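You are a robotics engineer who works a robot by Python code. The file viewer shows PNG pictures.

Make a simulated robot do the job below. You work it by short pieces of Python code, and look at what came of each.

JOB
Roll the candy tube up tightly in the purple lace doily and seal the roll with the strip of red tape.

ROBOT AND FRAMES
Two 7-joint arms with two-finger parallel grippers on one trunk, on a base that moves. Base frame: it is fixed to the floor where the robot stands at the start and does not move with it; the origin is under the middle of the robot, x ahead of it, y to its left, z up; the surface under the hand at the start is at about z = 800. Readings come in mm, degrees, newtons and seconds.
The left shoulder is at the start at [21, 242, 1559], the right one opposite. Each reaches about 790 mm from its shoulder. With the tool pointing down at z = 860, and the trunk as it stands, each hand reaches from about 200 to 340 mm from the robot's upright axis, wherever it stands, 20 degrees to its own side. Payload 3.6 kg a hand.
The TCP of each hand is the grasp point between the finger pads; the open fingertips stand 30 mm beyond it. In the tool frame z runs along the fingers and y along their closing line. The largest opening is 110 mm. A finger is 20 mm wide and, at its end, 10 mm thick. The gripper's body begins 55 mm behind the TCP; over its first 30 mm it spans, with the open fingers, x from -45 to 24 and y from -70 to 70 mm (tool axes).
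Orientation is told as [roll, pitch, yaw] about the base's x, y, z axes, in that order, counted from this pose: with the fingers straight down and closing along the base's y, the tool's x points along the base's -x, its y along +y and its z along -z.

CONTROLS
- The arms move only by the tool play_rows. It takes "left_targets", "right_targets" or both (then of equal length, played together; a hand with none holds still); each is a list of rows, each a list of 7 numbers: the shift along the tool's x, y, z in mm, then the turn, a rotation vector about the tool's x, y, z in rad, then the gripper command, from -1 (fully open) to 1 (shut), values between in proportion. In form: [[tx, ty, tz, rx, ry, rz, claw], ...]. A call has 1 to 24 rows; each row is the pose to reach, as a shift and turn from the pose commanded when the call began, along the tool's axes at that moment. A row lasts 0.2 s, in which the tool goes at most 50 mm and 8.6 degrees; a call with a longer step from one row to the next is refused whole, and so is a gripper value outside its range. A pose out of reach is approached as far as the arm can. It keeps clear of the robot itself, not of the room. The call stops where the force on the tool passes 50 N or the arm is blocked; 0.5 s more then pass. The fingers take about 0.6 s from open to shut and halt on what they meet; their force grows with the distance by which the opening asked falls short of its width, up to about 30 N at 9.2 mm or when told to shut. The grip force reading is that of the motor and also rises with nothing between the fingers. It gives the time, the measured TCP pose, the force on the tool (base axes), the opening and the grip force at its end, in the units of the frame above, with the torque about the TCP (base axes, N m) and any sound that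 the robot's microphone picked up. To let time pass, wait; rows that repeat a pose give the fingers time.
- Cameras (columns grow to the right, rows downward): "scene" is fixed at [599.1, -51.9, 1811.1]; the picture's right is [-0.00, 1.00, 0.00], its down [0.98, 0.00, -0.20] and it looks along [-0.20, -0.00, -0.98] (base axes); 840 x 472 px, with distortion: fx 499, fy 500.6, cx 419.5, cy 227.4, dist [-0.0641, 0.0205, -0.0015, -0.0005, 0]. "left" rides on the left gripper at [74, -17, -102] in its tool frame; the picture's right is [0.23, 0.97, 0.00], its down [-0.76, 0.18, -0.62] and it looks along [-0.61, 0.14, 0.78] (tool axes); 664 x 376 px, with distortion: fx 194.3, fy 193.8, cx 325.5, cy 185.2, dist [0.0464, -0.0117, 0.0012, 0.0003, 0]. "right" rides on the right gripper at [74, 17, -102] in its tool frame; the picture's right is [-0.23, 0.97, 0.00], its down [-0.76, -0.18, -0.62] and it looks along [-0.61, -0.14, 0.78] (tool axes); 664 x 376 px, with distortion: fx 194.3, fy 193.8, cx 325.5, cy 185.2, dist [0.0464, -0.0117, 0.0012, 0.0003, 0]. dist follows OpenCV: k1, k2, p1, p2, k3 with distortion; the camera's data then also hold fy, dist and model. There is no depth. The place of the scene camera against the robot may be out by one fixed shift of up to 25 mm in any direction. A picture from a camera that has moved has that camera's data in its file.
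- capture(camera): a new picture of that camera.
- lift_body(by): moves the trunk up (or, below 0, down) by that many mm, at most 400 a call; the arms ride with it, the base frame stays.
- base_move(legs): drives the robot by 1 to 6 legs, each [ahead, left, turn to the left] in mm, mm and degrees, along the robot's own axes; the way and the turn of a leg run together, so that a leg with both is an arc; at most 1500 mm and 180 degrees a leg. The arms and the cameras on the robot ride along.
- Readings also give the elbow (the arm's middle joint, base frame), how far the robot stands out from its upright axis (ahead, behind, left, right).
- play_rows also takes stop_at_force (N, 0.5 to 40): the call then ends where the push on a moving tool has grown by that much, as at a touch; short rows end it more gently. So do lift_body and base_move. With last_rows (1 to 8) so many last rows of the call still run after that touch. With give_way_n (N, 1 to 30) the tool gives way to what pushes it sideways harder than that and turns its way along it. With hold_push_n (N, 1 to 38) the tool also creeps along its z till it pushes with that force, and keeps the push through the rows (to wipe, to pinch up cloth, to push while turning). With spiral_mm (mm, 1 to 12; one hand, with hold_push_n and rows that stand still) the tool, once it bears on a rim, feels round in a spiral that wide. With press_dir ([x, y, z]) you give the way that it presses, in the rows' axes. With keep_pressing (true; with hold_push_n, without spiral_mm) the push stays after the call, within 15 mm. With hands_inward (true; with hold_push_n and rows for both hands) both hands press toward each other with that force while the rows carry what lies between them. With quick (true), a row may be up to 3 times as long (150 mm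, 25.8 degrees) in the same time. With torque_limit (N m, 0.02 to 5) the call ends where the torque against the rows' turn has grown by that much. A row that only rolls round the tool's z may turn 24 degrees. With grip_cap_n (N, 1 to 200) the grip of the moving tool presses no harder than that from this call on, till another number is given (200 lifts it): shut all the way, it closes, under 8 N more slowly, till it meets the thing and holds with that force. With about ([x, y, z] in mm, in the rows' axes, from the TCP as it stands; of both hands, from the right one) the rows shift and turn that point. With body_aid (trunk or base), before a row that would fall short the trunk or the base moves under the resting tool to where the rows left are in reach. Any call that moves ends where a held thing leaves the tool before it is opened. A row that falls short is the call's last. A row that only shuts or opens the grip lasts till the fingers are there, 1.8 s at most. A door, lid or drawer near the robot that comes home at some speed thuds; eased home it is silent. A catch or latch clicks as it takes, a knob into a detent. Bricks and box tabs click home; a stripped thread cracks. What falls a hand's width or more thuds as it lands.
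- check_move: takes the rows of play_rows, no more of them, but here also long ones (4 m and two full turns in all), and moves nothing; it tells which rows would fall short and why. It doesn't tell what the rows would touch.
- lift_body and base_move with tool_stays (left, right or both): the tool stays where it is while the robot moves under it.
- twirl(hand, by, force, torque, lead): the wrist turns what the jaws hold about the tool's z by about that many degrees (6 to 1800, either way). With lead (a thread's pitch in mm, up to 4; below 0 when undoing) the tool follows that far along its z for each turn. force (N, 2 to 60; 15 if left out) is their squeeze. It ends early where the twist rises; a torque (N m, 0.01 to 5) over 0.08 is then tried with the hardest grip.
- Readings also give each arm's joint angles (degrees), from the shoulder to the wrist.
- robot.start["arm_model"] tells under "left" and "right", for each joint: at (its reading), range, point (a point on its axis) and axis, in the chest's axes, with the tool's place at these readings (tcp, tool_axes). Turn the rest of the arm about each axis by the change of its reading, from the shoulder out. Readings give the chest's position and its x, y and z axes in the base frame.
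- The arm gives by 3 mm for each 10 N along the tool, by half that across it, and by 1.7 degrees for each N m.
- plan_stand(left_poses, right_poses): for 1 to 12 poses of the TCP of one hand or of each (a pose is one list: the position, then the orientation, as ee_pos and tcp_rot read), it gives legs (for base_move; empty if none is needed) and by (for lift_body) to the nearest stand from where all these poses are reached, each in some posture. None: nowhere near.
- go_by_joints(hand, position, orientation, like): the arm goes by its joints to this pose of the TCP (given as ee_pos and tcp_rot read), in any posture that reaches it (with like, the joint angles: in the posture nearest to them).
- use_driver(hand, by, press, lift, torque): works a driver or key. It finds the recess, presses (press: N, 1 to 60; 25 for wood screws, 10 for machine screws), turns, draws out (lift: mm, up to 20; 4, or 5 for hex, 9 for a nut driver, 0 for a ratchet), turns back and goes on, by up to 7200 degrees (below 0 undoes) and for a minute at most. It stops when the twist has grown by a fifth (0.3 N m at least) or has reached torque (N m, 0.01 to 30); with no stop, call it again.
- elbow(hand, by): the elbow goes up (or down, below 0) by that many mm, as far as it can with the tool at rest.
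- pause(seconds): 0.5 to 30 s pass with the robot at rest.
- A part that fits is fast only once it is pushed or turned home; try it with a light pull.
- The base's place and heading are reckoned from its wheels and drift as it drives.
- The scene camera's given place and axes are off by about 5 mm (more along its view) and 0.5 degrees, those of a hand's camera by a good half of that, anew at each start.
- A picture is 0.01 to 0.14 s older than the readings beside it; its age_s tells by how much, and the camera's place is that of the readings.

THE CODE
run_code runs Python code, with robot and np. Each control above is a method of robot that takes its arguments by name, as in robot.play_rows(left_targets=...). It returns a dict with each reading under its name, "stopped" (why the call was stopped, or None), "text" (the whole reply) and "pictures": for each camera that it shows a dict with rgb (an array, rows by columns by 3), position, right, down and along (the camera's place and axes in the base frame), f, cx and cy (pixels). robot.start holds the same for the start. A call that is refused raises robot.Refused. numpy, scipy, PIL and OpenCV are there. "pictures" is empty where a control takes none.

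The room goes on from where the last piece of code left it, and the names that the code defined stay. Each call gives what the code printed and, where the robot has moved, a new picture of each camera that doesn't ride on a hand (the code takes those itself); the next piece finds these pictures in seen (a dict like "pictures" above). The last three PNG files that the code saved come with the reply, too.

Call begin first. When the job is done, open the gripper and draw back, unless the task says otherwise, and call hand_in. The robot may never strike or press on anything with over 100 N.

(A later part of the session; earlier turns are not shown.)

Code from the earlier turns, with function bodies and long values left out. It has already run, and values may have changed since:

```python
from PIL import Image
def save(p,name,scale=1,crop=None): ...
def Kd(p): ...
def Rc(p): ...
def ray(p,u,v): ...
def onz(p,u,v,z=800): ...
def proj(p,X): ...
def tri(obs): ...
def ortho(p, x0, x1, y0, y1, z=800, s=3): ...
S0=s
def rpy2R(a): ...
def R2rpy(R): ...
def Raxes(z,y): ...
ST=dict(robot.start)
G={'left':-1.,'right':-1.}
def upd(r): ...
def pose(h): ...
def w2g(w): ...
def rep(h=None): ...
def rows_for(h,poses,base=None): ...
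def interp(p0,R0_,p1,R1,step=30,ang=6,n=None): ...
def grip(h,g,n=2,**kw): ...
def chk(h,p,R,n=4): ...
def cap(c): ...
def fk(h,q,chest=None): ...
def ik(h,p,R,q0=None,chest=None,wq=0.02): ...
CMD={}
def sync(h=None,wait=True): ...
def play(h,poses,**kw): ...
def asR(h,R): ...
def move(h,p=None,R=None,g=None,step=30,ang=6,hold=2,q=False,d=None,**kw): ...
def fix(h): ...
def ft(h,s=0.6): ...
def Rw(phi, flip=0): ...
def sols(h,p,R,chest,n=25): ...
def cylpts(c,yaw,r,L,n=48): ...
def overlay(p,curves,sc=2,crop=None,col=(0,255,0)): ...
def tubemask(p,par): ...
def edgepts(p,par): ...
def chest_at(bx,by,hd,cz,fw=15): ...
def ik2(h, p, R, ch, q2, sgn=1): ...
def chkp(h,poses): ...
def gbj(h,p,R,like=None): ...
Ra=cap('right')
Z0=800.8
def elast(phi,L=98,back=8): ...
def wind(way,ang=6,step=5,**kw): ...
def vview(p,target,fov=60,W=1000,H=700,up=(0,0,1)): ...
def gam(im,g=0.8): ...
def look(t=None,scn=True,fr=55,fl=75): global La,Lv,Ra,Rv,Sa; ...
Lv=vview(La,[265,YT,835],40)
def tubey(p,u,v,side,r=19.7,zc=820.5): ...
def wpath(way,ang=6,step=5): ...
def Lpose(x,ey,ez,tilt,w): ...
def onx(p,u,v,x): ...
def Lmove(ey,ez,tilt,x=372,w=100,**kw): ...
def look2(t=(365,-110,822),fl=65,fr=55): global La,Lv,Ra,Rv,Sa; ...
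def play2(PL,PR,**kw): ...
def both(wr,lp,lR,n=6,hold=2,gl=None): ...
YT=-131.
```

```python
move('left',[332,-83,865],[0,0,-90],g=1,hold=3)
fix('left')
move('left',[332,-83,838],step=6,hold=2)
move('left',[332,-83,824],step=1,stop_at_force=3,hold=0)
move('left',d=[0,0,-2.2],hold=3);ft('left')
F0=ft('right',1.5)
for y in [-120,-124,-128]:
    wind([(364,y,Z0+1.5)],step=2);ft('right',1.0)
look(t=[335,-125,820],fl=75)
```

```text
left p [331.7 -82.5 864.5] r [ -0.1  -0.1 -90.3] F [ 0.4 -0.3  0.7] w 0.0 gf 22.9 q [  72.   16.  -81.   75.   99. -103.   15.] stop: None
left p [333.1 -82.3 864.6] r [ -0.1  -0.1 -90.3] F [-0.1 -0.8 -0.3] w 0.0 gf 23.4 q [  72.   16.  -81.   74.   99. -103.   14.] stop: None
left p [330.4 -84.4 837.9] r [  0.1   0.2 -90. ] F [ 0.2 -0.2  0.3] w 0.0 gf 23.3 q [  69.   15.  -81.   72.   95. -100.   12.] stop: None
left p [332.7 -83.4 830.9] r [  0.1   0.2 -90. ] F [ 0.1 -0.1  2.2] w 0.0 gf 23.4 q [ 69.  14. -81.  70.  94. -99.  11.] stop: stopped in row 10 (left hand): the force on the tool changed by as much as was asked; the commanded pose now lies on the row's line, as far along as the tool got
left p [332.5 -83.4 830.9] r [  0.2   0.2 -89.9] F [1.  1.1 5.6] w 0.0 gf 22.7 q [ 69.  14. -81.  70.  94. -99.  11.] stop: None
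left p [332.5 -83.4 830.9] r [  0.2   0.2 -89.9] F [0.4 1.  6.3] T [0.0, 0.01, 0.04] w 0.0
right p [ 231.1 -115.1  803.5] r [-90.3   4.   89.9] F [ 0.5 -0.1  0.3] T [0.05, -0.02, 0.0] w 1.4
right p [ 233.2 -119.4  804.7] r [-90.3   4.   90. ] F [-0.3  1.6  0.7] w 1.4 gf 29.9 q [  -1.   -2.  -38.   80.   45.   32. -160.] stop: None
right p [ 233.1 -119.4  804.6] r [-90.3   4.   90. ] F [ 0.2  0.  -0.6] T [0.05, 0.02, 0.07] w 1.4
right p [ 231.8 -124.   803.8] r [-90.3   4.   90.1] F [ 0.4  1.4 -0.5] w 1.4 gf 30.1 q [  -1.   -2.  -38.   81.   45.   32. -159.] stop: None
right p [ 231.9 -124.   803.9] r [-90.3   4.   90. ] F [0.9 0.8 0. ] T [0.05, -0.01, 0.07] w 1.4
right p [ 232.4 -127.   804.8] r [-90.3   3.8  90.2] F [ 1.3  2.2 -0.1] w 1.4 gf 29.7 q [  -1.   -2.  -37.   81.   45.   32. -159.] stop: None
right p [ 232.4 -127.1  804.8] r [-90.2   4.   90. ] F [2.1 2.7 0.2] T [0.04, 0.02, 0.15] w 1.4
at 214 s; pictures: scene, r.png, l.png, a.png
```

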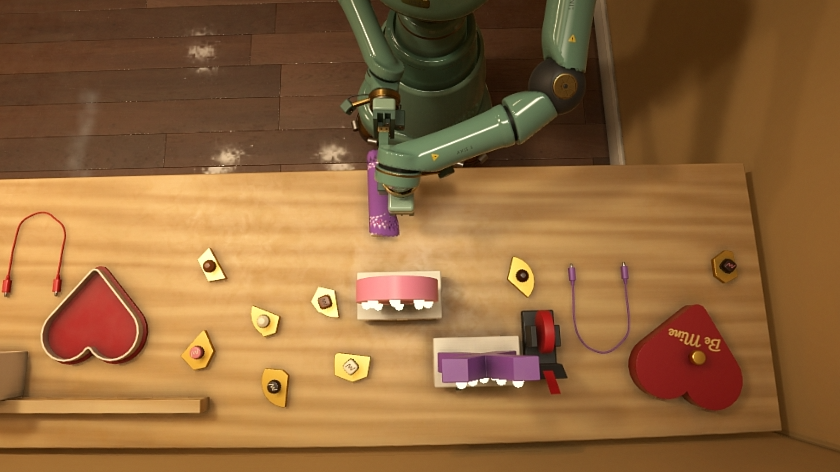

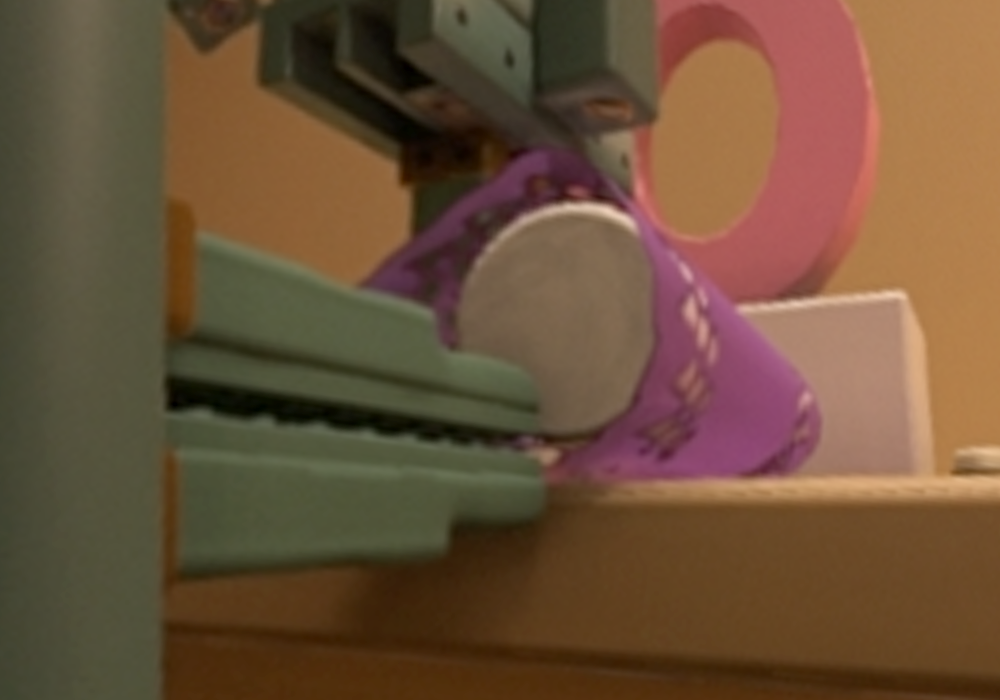

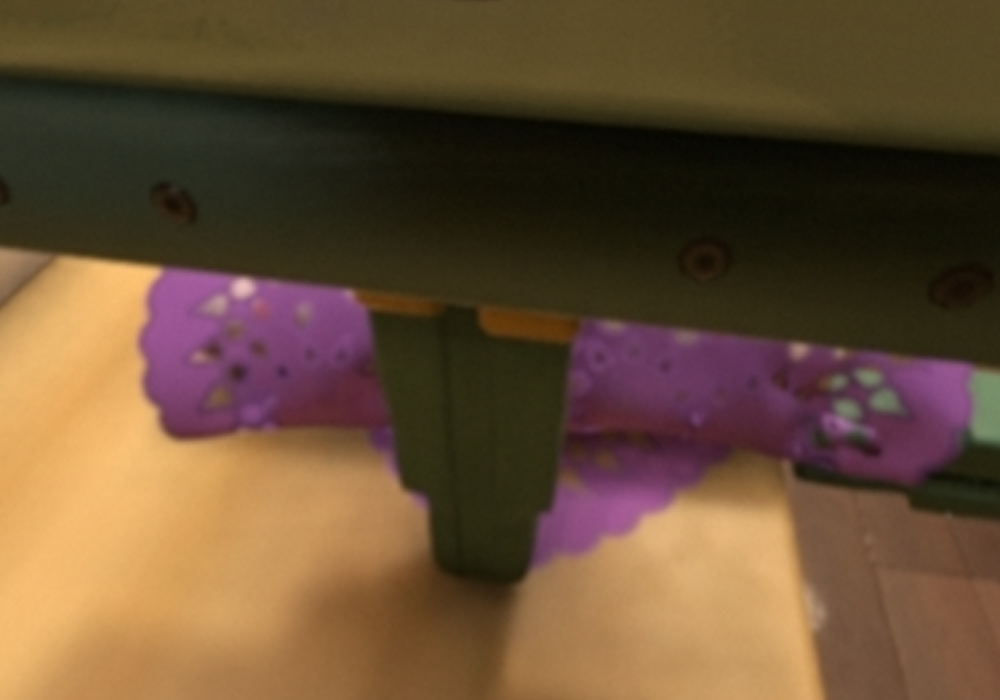

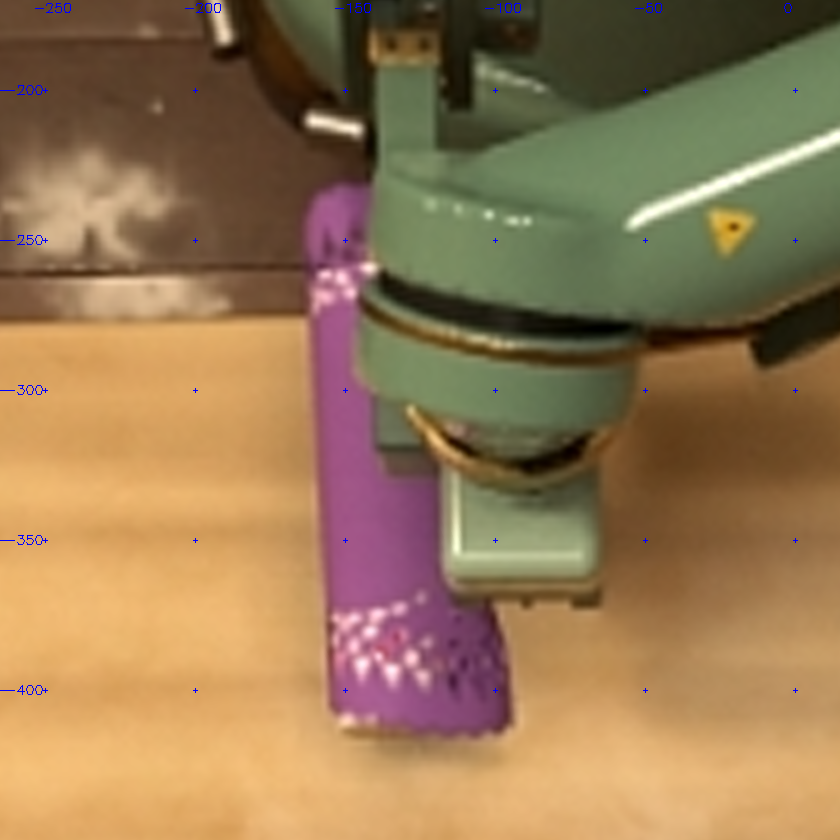

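```python
wind([(364,-124,Z0)],step=2);ft('right',1.0)
move('left',d=[0,5,40],step=5,hold=0)
move('left',[440,-45,880],[0,-22,-110],g=-1,hold=3)
look(t=[370,-122,820],fl=60)
```

```text
right p [ 231.5 -124.2  802.1] r [-90.2   3.9  89.9] F [ 0.5  0.1 -0.1] w 1.4 gf 30.2 q [  -1.   -2.  -38.   80.   45.   33. -159.] stop: None
right p [ 231.5 -124.1  802.1] r [-90.2   3.9  90. ] F [0.3 0.4 0.2] T [0.08, -0.03, 0.01] w 1.4
left p [334.3 -77.7 869.3] r [  0.    0.2 -89.9] F [ 0.4  0.4 -0.1] w 0.0 gf 23.7 q [  72.   17.  -80.   76.   99. -104.   16.] stop: None
left p [438.  -42.8 877.4] r [   0.   -22.4 -109.8] F [-8.   4.8 -0.9] w 108.2 gf 0.0 q [ 71.  15. -61.  43. 108. -94. -47.] stop: None
at 220 s; pictures: scene, r.png, l.png, a.png
```

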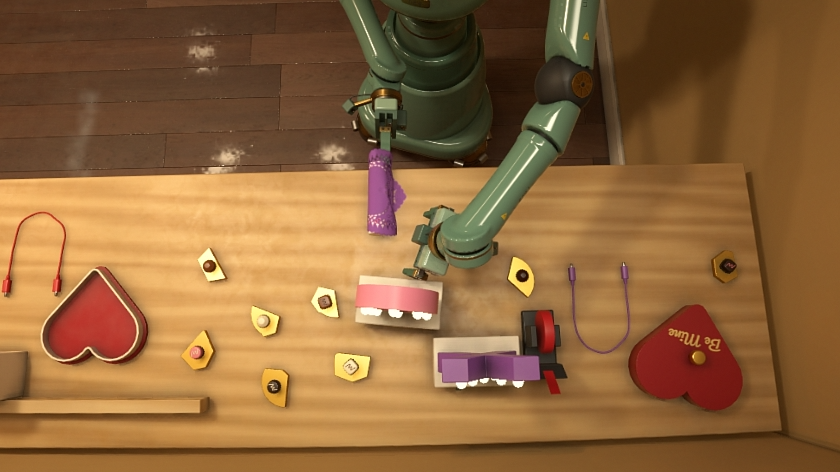

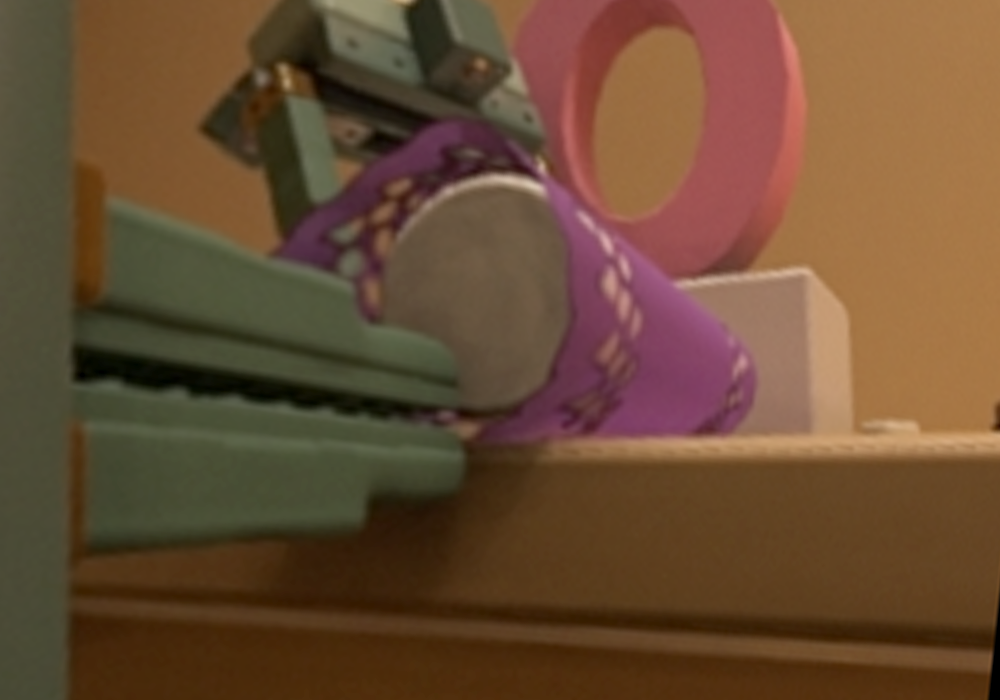

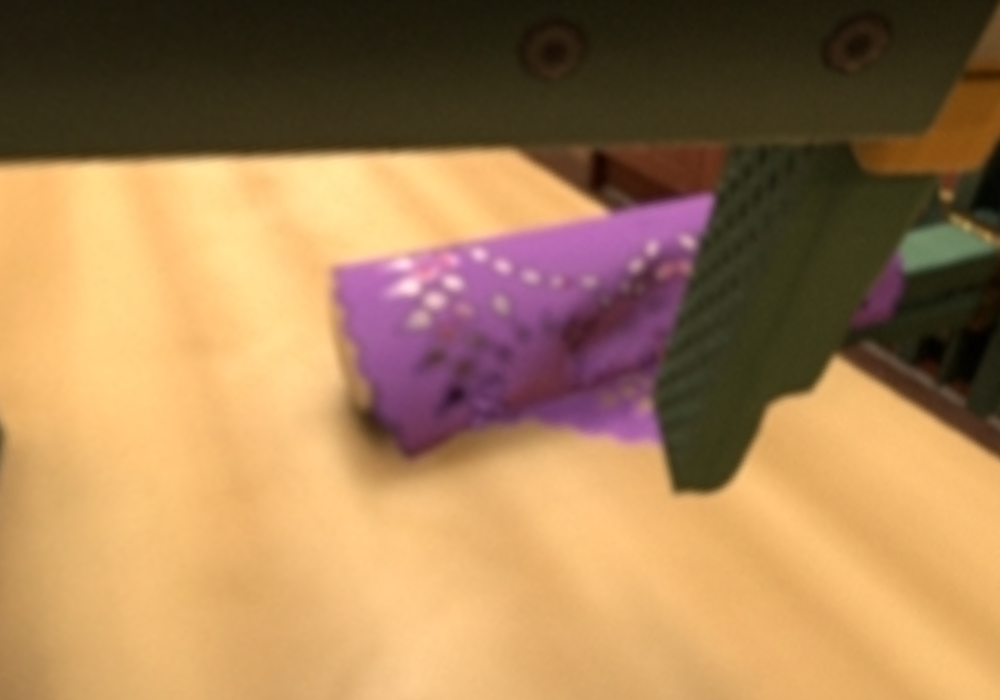

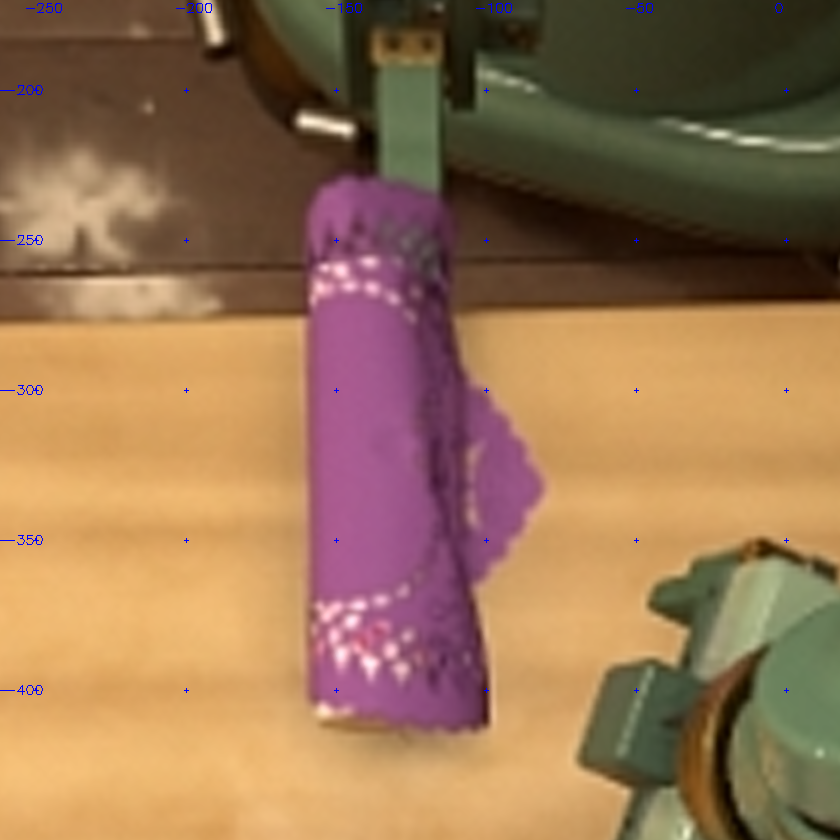

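```python
move('left',[385,-30,885],[0,-22,-110],step=10,hold=2)
move('left',[345,-10,890],[0,-25,-90],hold=3)
ft('left')
Sa=cap('scene')
save(np.hstack([ortho(S0,440,640,-220,40,z=876,s=2.5),ortho(Sa,440,640,-220,40,z=876,s=2.5)]),'a.png')
La=cap('left');save(La,'l.png',2)
```

```text
left p [386.7 -28.4 884.7] r [   0.1  -22.1 -109.9] F [-0.9 -0.5 -0.7] w 110.1 gf 0.2 q [ 65.  27. -63.  70. 108. -94. -32.] stop: None
left p [345.4  -9.1 889.9] r [  0.  -24.9 -89.9] F [ 0.   0.3 -0.3] w 110.1 gf 0.0 q [ 59.  39. -63.  93.  98. -84.  -6.] stop: None
left p [345.6  -9.  889.9] r [  0.  -24.9 -89.9] F [-0.3  0.7 -0.3] T [-0.05, 0.0, 0.01] w 110.1
at 224 s; pictures: scene, a.png, l.png
```

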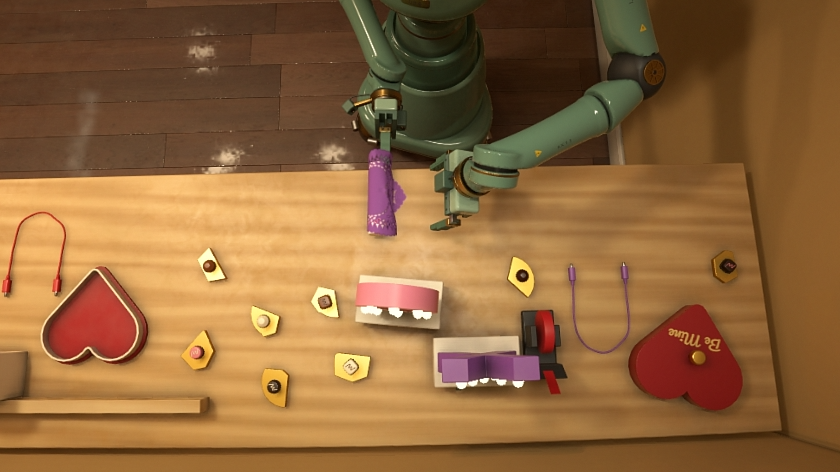

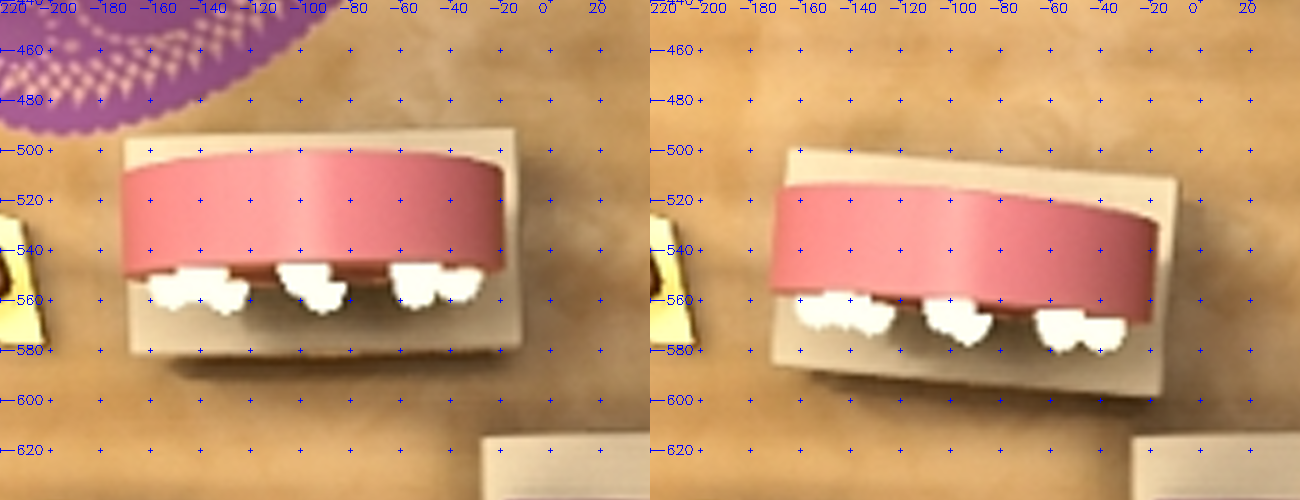

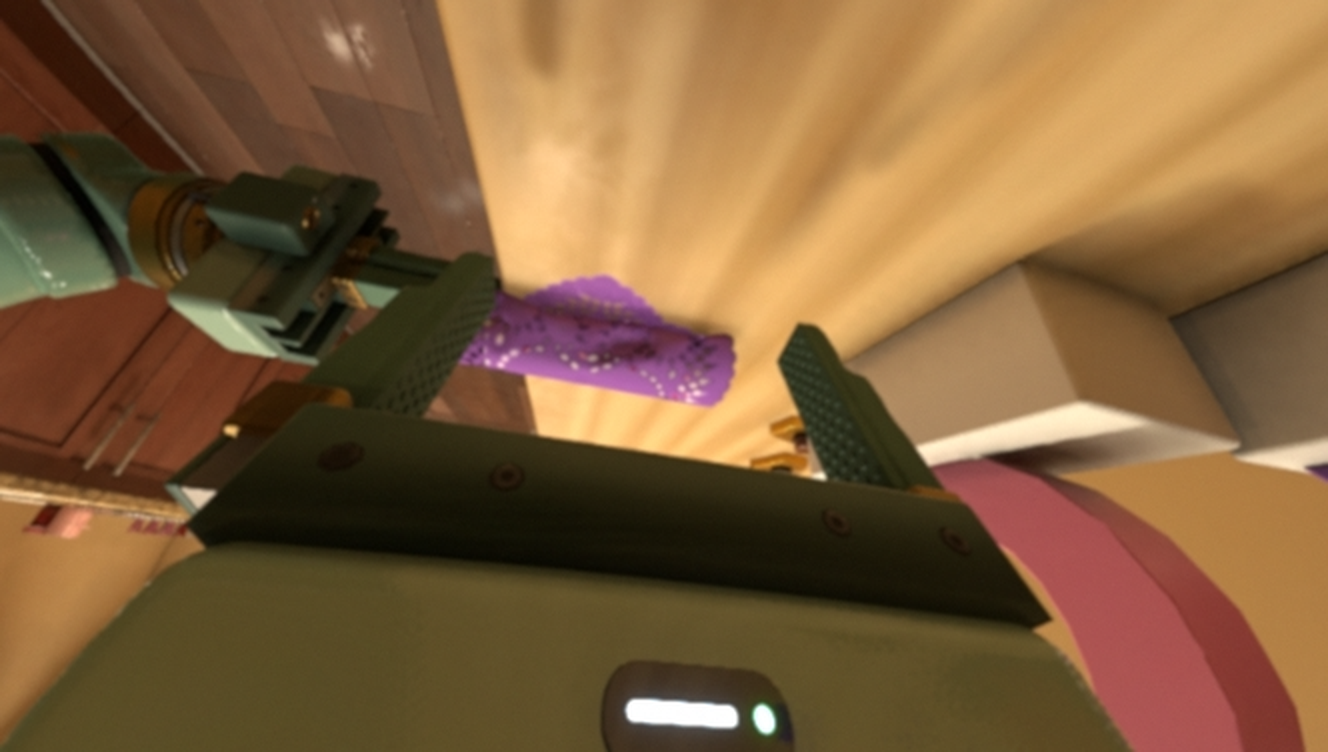

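```python
OBS={'Oplinth':([495,-178,800],[602,-4,878]),'O':([508,-175,878],[585,-10,1060]),'Xplinth':([610,-30,800],[705,140,880]),'X':([635,-25,880],[705,140,1070]),
     'disp':([558,150,800],[694,226,890]),'candy':([448,122,800],[538,184,828]),'lid':([560,260,800],[765,520,860]),'candy2':([512,-275,800],[578,-210,828])}
def handpts(h,p,R,w):
    P=[]
    for s in(-1,1):
        for z in np.linspace(-55,30,9):
            for x in(-10,10):
                for y in(w/2,w/2+(10 if z>5 else 17)): P.append([x,s*y,z])
    for z in(-55,-85,-110):
        for x in(-24,24):
            for y in np.linspace(-75,75,6): P.append([x,y,z])
        for y in(-22,22): P.append([-45,y,z])
    cy=-17 if h=='left' else 17
    for x in(55,100):
        for y in(cy-30,cy+30):
            for z in(-90,-135): P.append([x,y,z])
    for z in(-135,-190,-240):
        for a in np.linspace(0,6.28,8): P.append([55*np.cos(a),55*np.sin(a),z])
    return np.array(P)@R.T+p
def clear(h,p,R,w,obs=None):
    P=handpts(h,np.array(p,float),asR(h,R),w);best=(1e9,'')
    for k,(a,b) in OBS.items():
        d=np.linalg.norm(np.maximum(0,np.maximum(np.array(a)-P,P-np.array(b))),axis=1).min()
        if d<best[0]: best=(round(d),k)
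    return best
def smove(h,p=None,R=None,g=None,margin=12,**kw):
    p0,R0_=CMD[h];p1=p0 if p is None else np.array(p,float);R1_=asR(h,R);g1=G[h] if g is None else g
    w=max((1-g1)*55,ST[h+'_grip_width'])
    c=min(clear(h,a,b,w) for a,b in interp(p0,R0_,p1,R1_,10,4))
    if c[0]<margin: raise RuntimeError(f'too close {c}')
    return move(h,p1,R1_,g1,**kw)
smove('left',[340,-100,925],[0,-10,-50],g=w2g(80),hold=0,q=True)
smove('left',[340,-134,900],[0,0,0],hold=3)
fix('left')
smove('left',[340,-135,847],step=8,hold=3)
look2(t=(335,-125,822),fl=70)
```

```text
left p [ 339.9 -133.   900.4] r [-0.2  0.2  0.1] F [-0.8  0.7 -0.1] w 80.1 gf 0.0 q [  77.    7.  -81.   65.  103. -106.  105.] stop: None
left p [ 339.9 -134.8  900.6] r [-0.2  0.1  0. ] F [-0.3 -0.3  0. ] w 80.1 gf 0.0 q [  77.    7.  -81.   65.  103. -106.  105.] stop: None
left p [ 340.4 -136.3  847.7] r [-0.2  0.1  0. ] F [ 0.6  0.1 -0.1] w 80.1 gf 0.1 q [ 72.   4. -81.  57.  96. -99.  98.] stop: None
at 232 s; pictures: scene, r.png, l.png, a.png
```

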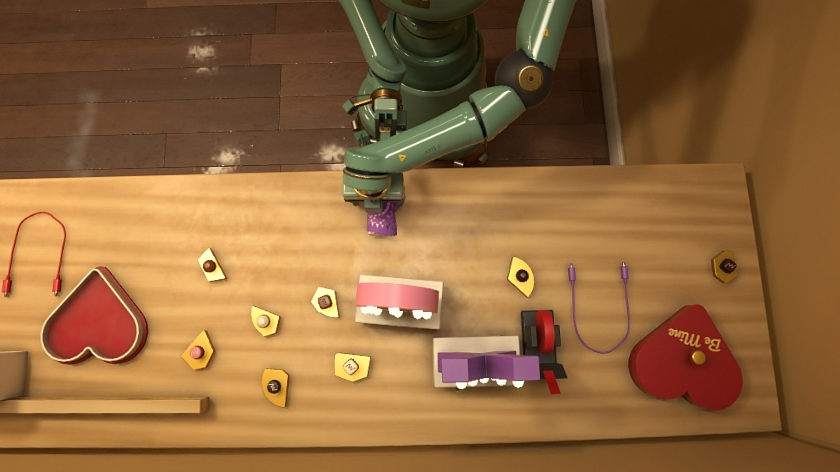

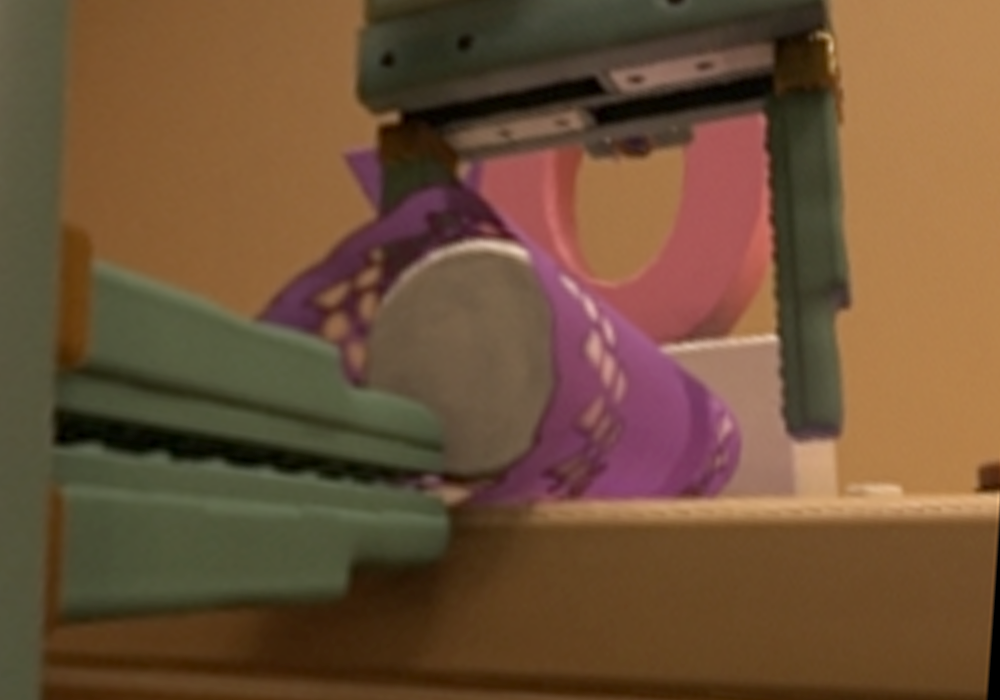

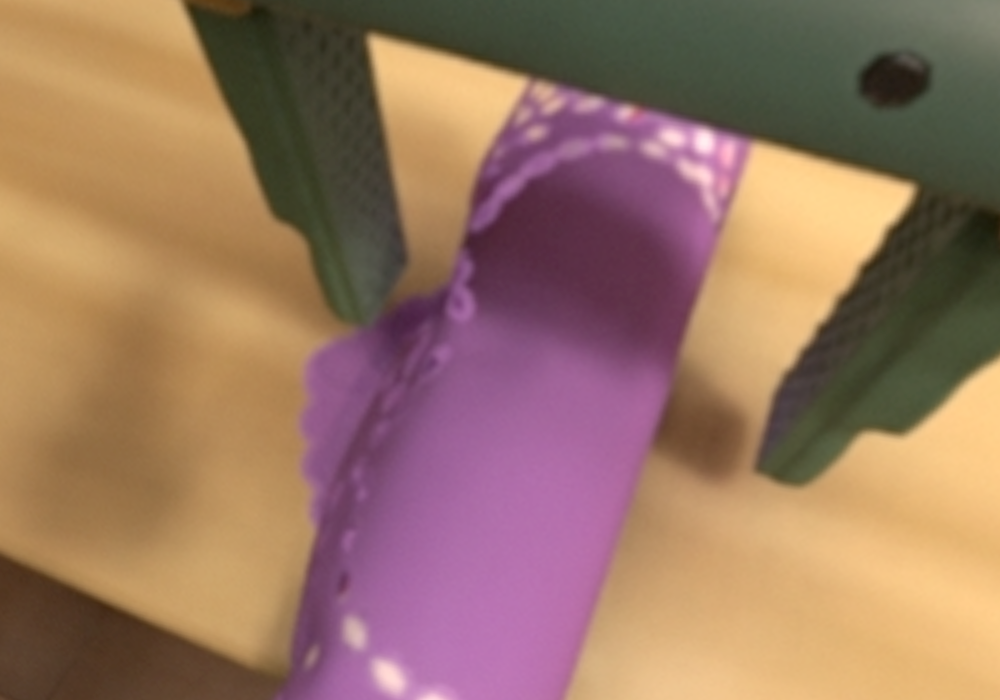

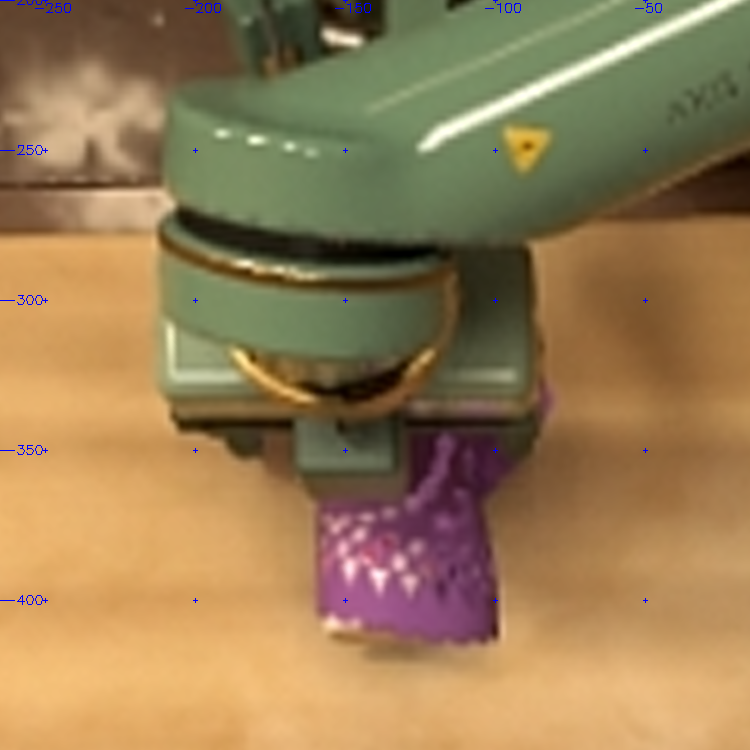

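```python
move('left',d=[0,0.5,-2],hold=2,q=True)
for w in [70,62,54,47]: move('left',g=w2g(w),hold=1,q=True)
grip('left',1,n=4,grip_cap_n=12)
ft('left');ft('right')
look2(t=(335,-125,822),fl=70)
```

```text
left p [ 340.5 -135.3  843.5] r [ 0.2 -0.1  0.2] F [-0.9 -1.2  0.4] w 40.3 gf 11.5 q [ 72.   4. -81.  57.  96. -99.  98.] stop: None
left p [ 340.5 -135.3  843.6] r [ 0.2 -0.1  0.2] F [-0.1 -0.3 -0.5] T [-0.02, 0.02, 0.02] w 40.3
right p [ 231.7 -124.1  801.9] r [-90.2   3.9  89.9] F [-0.1  0.8  0.5] T [0.07, 0.04, 0.0] w 1.4
at 238 s; pictures: scene, r.png, l.png, a.png
```

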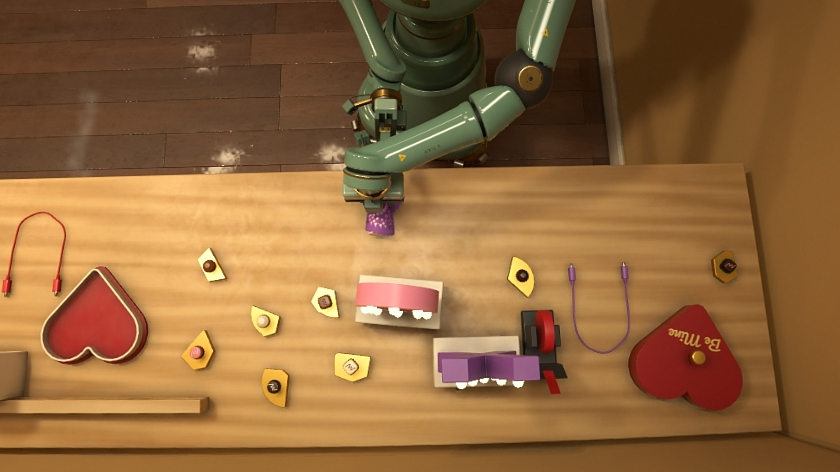

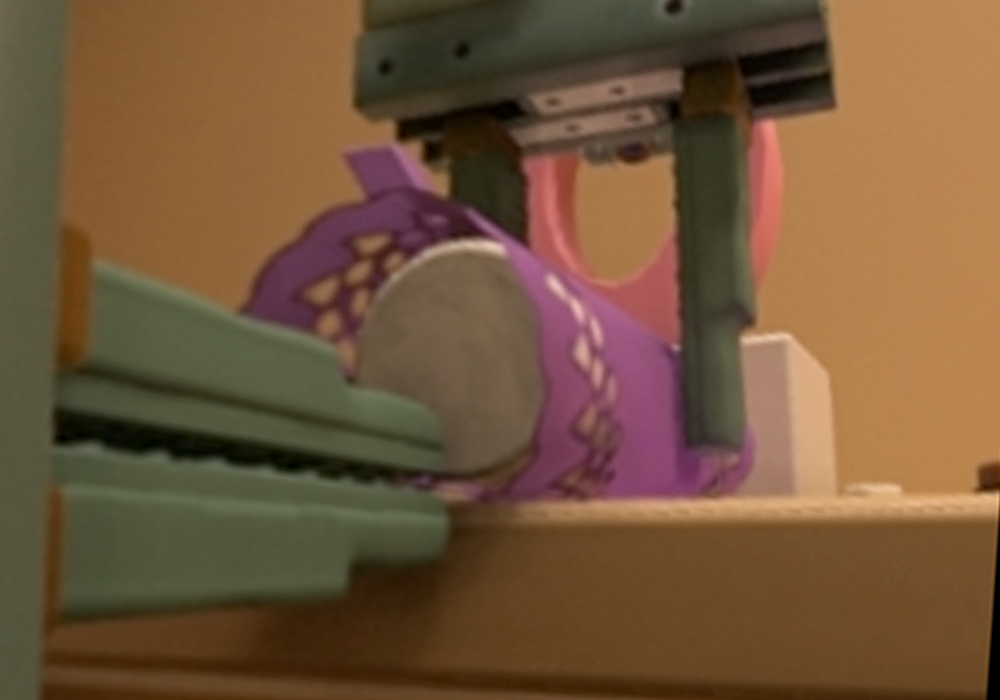

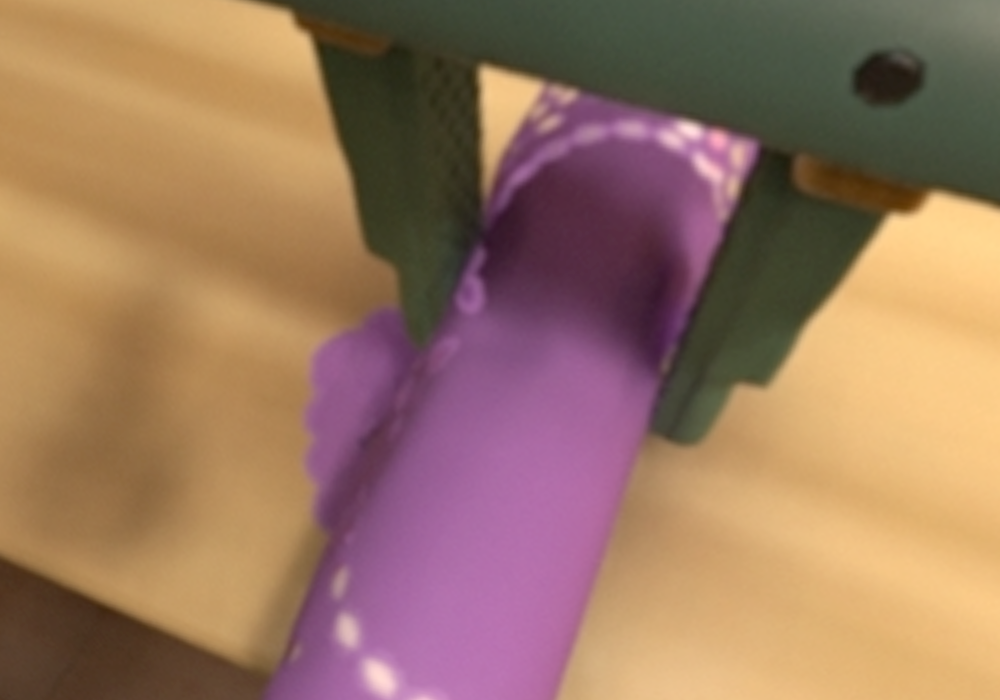

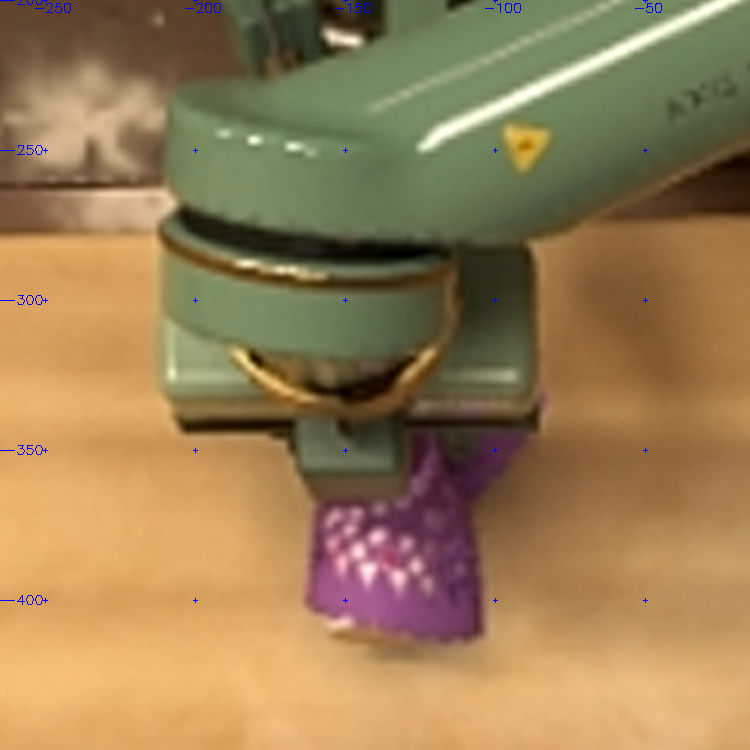

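```python
move('right',g=w2g(9),hold=4)
move('right',d=[-45,0,0],step=6)
def Lroll(y,z,tilt,x=340.,dz=22):
    R=rpy2R([-tilt,0,0]);return np.array([x,y,z])-dz*R[:,2],R
# right camera end-on: hand pointing +x, camera on the -y side
move('right',[180,-80,838],Rw(180),g=w2g(90),hold=3)
def look3(y,z,fr=45,fl=70,x=335):
    global Ra,La,Sa,Rv,Lv
    Ra=cap('right');La=cap('left');Sa=cap('scene')
    Rv=vview(Ra,[x-75,y,z],fr);Lv=vview(La,[x,y,z],fl)
    save(gam(Rv['rgb'],0.7),'r.png');save(gam(Lv['rgb']),'l.png')
    save(ortho(Sa,200,450,y-125,y+125,z=z,s=3),'a.png')
look3(-135,822)
```

```text
right p [ 232.  -124.2  802.4] r [-90.2   3.9  89.9] F [-0.8 -0.3  0.1] w 9.2 gf 0.0 q [  -1.   -2.  -38.   80.   45.   32. -159.] stop: None
right p [ 186.9 -124.5  801.8] r [-90.2   3.9  89.9] F [0.3 0.  0.6] w 9.2 gf 0.2 q [ -10.   -2.  -34.   86.   34.   31. -152.] stop: None
right p [181.4 -81.7 840.1] r [-90.2   0.2  90. ] F [0.5 0.2 0.8] w 89.5 gf 0.0 q [ -10.   -2.  -43.   92.   52.   35. -171.] stop: None
at 243 s; pictures: scene, r.png, l.png, a.png
```

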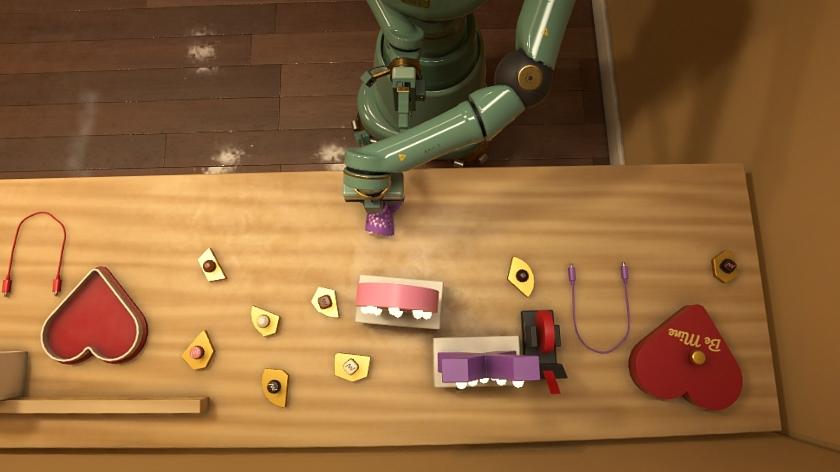

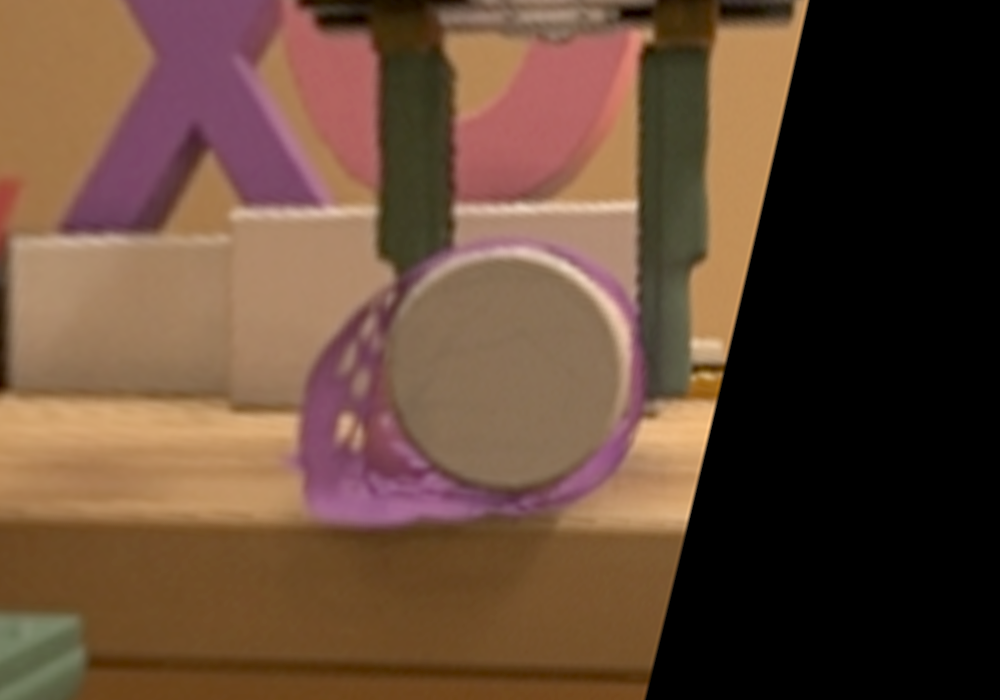

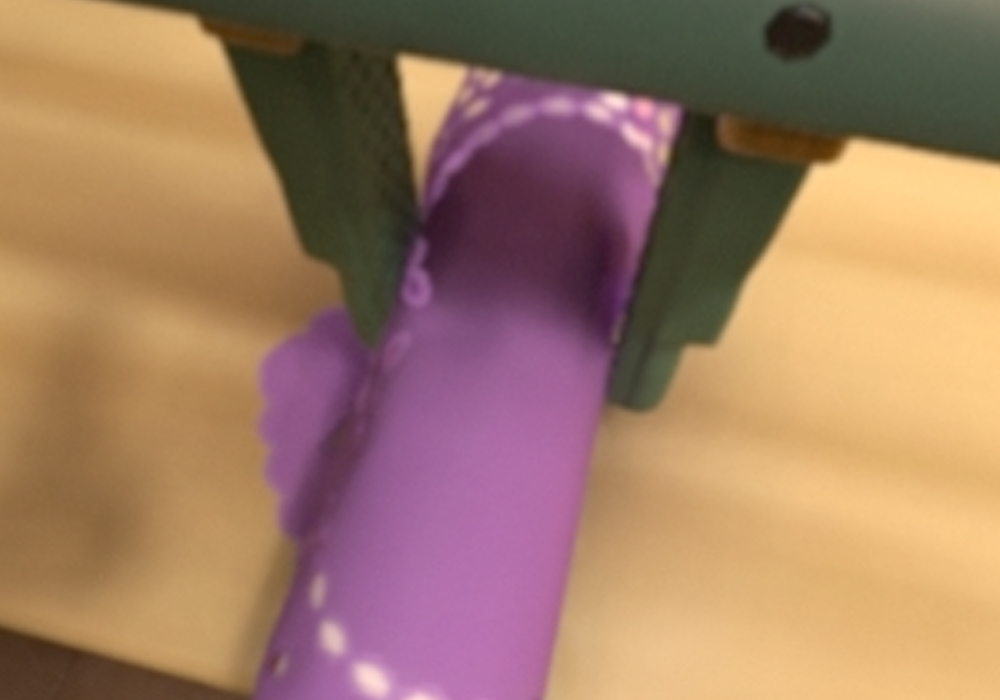

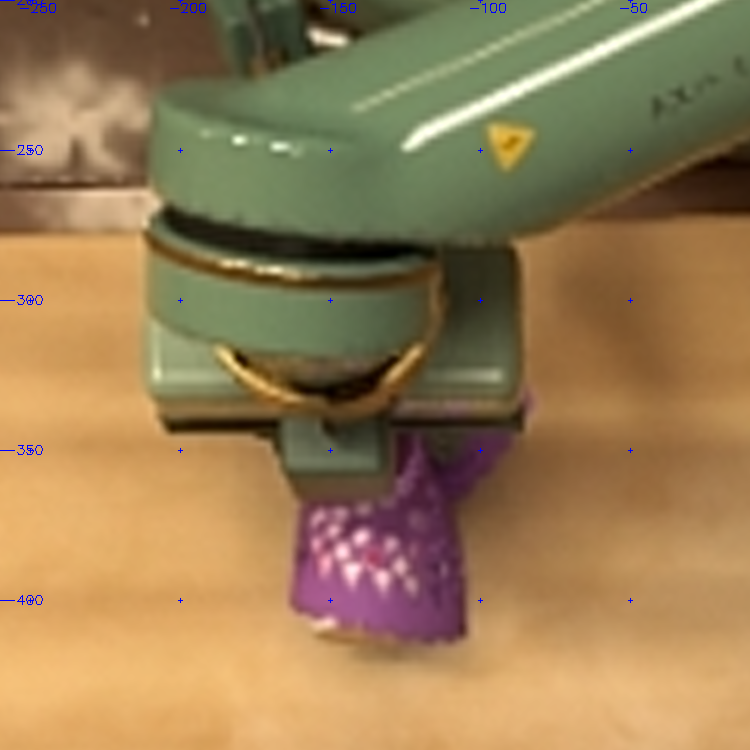

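```python
def Lr(way,ang=5,step=3,hold=2,**kw):
    ps=[]
    for (y0,z0,t0),(y1,z1,t1) in zip([LW[-1]]+way[:-1],way):
        n=max(1,int(np.ceil(max(abs(t1-t0)/ang,np.hypot(y1-y0,z1-z0)/step))))
        for i in range(1,n+1):
            t=i/n;ps.append(Lroll(y0+(y1-y0)*t,z0+(z1-z0)*t,t0+(t1-t0)*t,LX,LDZ)+(G['left'],))
    r=play('left',ps+[ps[-1]]*hold,**kw);LW.extend(way)
    P,T=pose('left');print('axis',P+LDZ*T[:,2],'rot',np.array(ST['left_tcp_rot']),'F',np.array(ST['left_force']),'w',ST['left_grip_width'],r['stopped']);return r
LX=340.;LDZ=22.;LW=[(-135.,822.,0.)]
Lr([(-135,834,0)])
look3(-135,828);import shutil;shutil.copy('r.png','b.png')
Lr([(-135,834,55)])
look3(-135,828)
save(np.array(Image.open('b.png')),'l.png')
```

```text
axis [ 342.3 -135.1  833.5] rot [ 0.3 -0.1  0.2] F [ 0.5 -0.4 -1.2] w 40.3 None
axis [ 341.  -134.7  834. ] rot [-54.7  -0.1   0. ] F [-0.2  1.1 -1.5] w 40.3 None
at 248 s; pictures: scene, r.png, a.png, l.png
```

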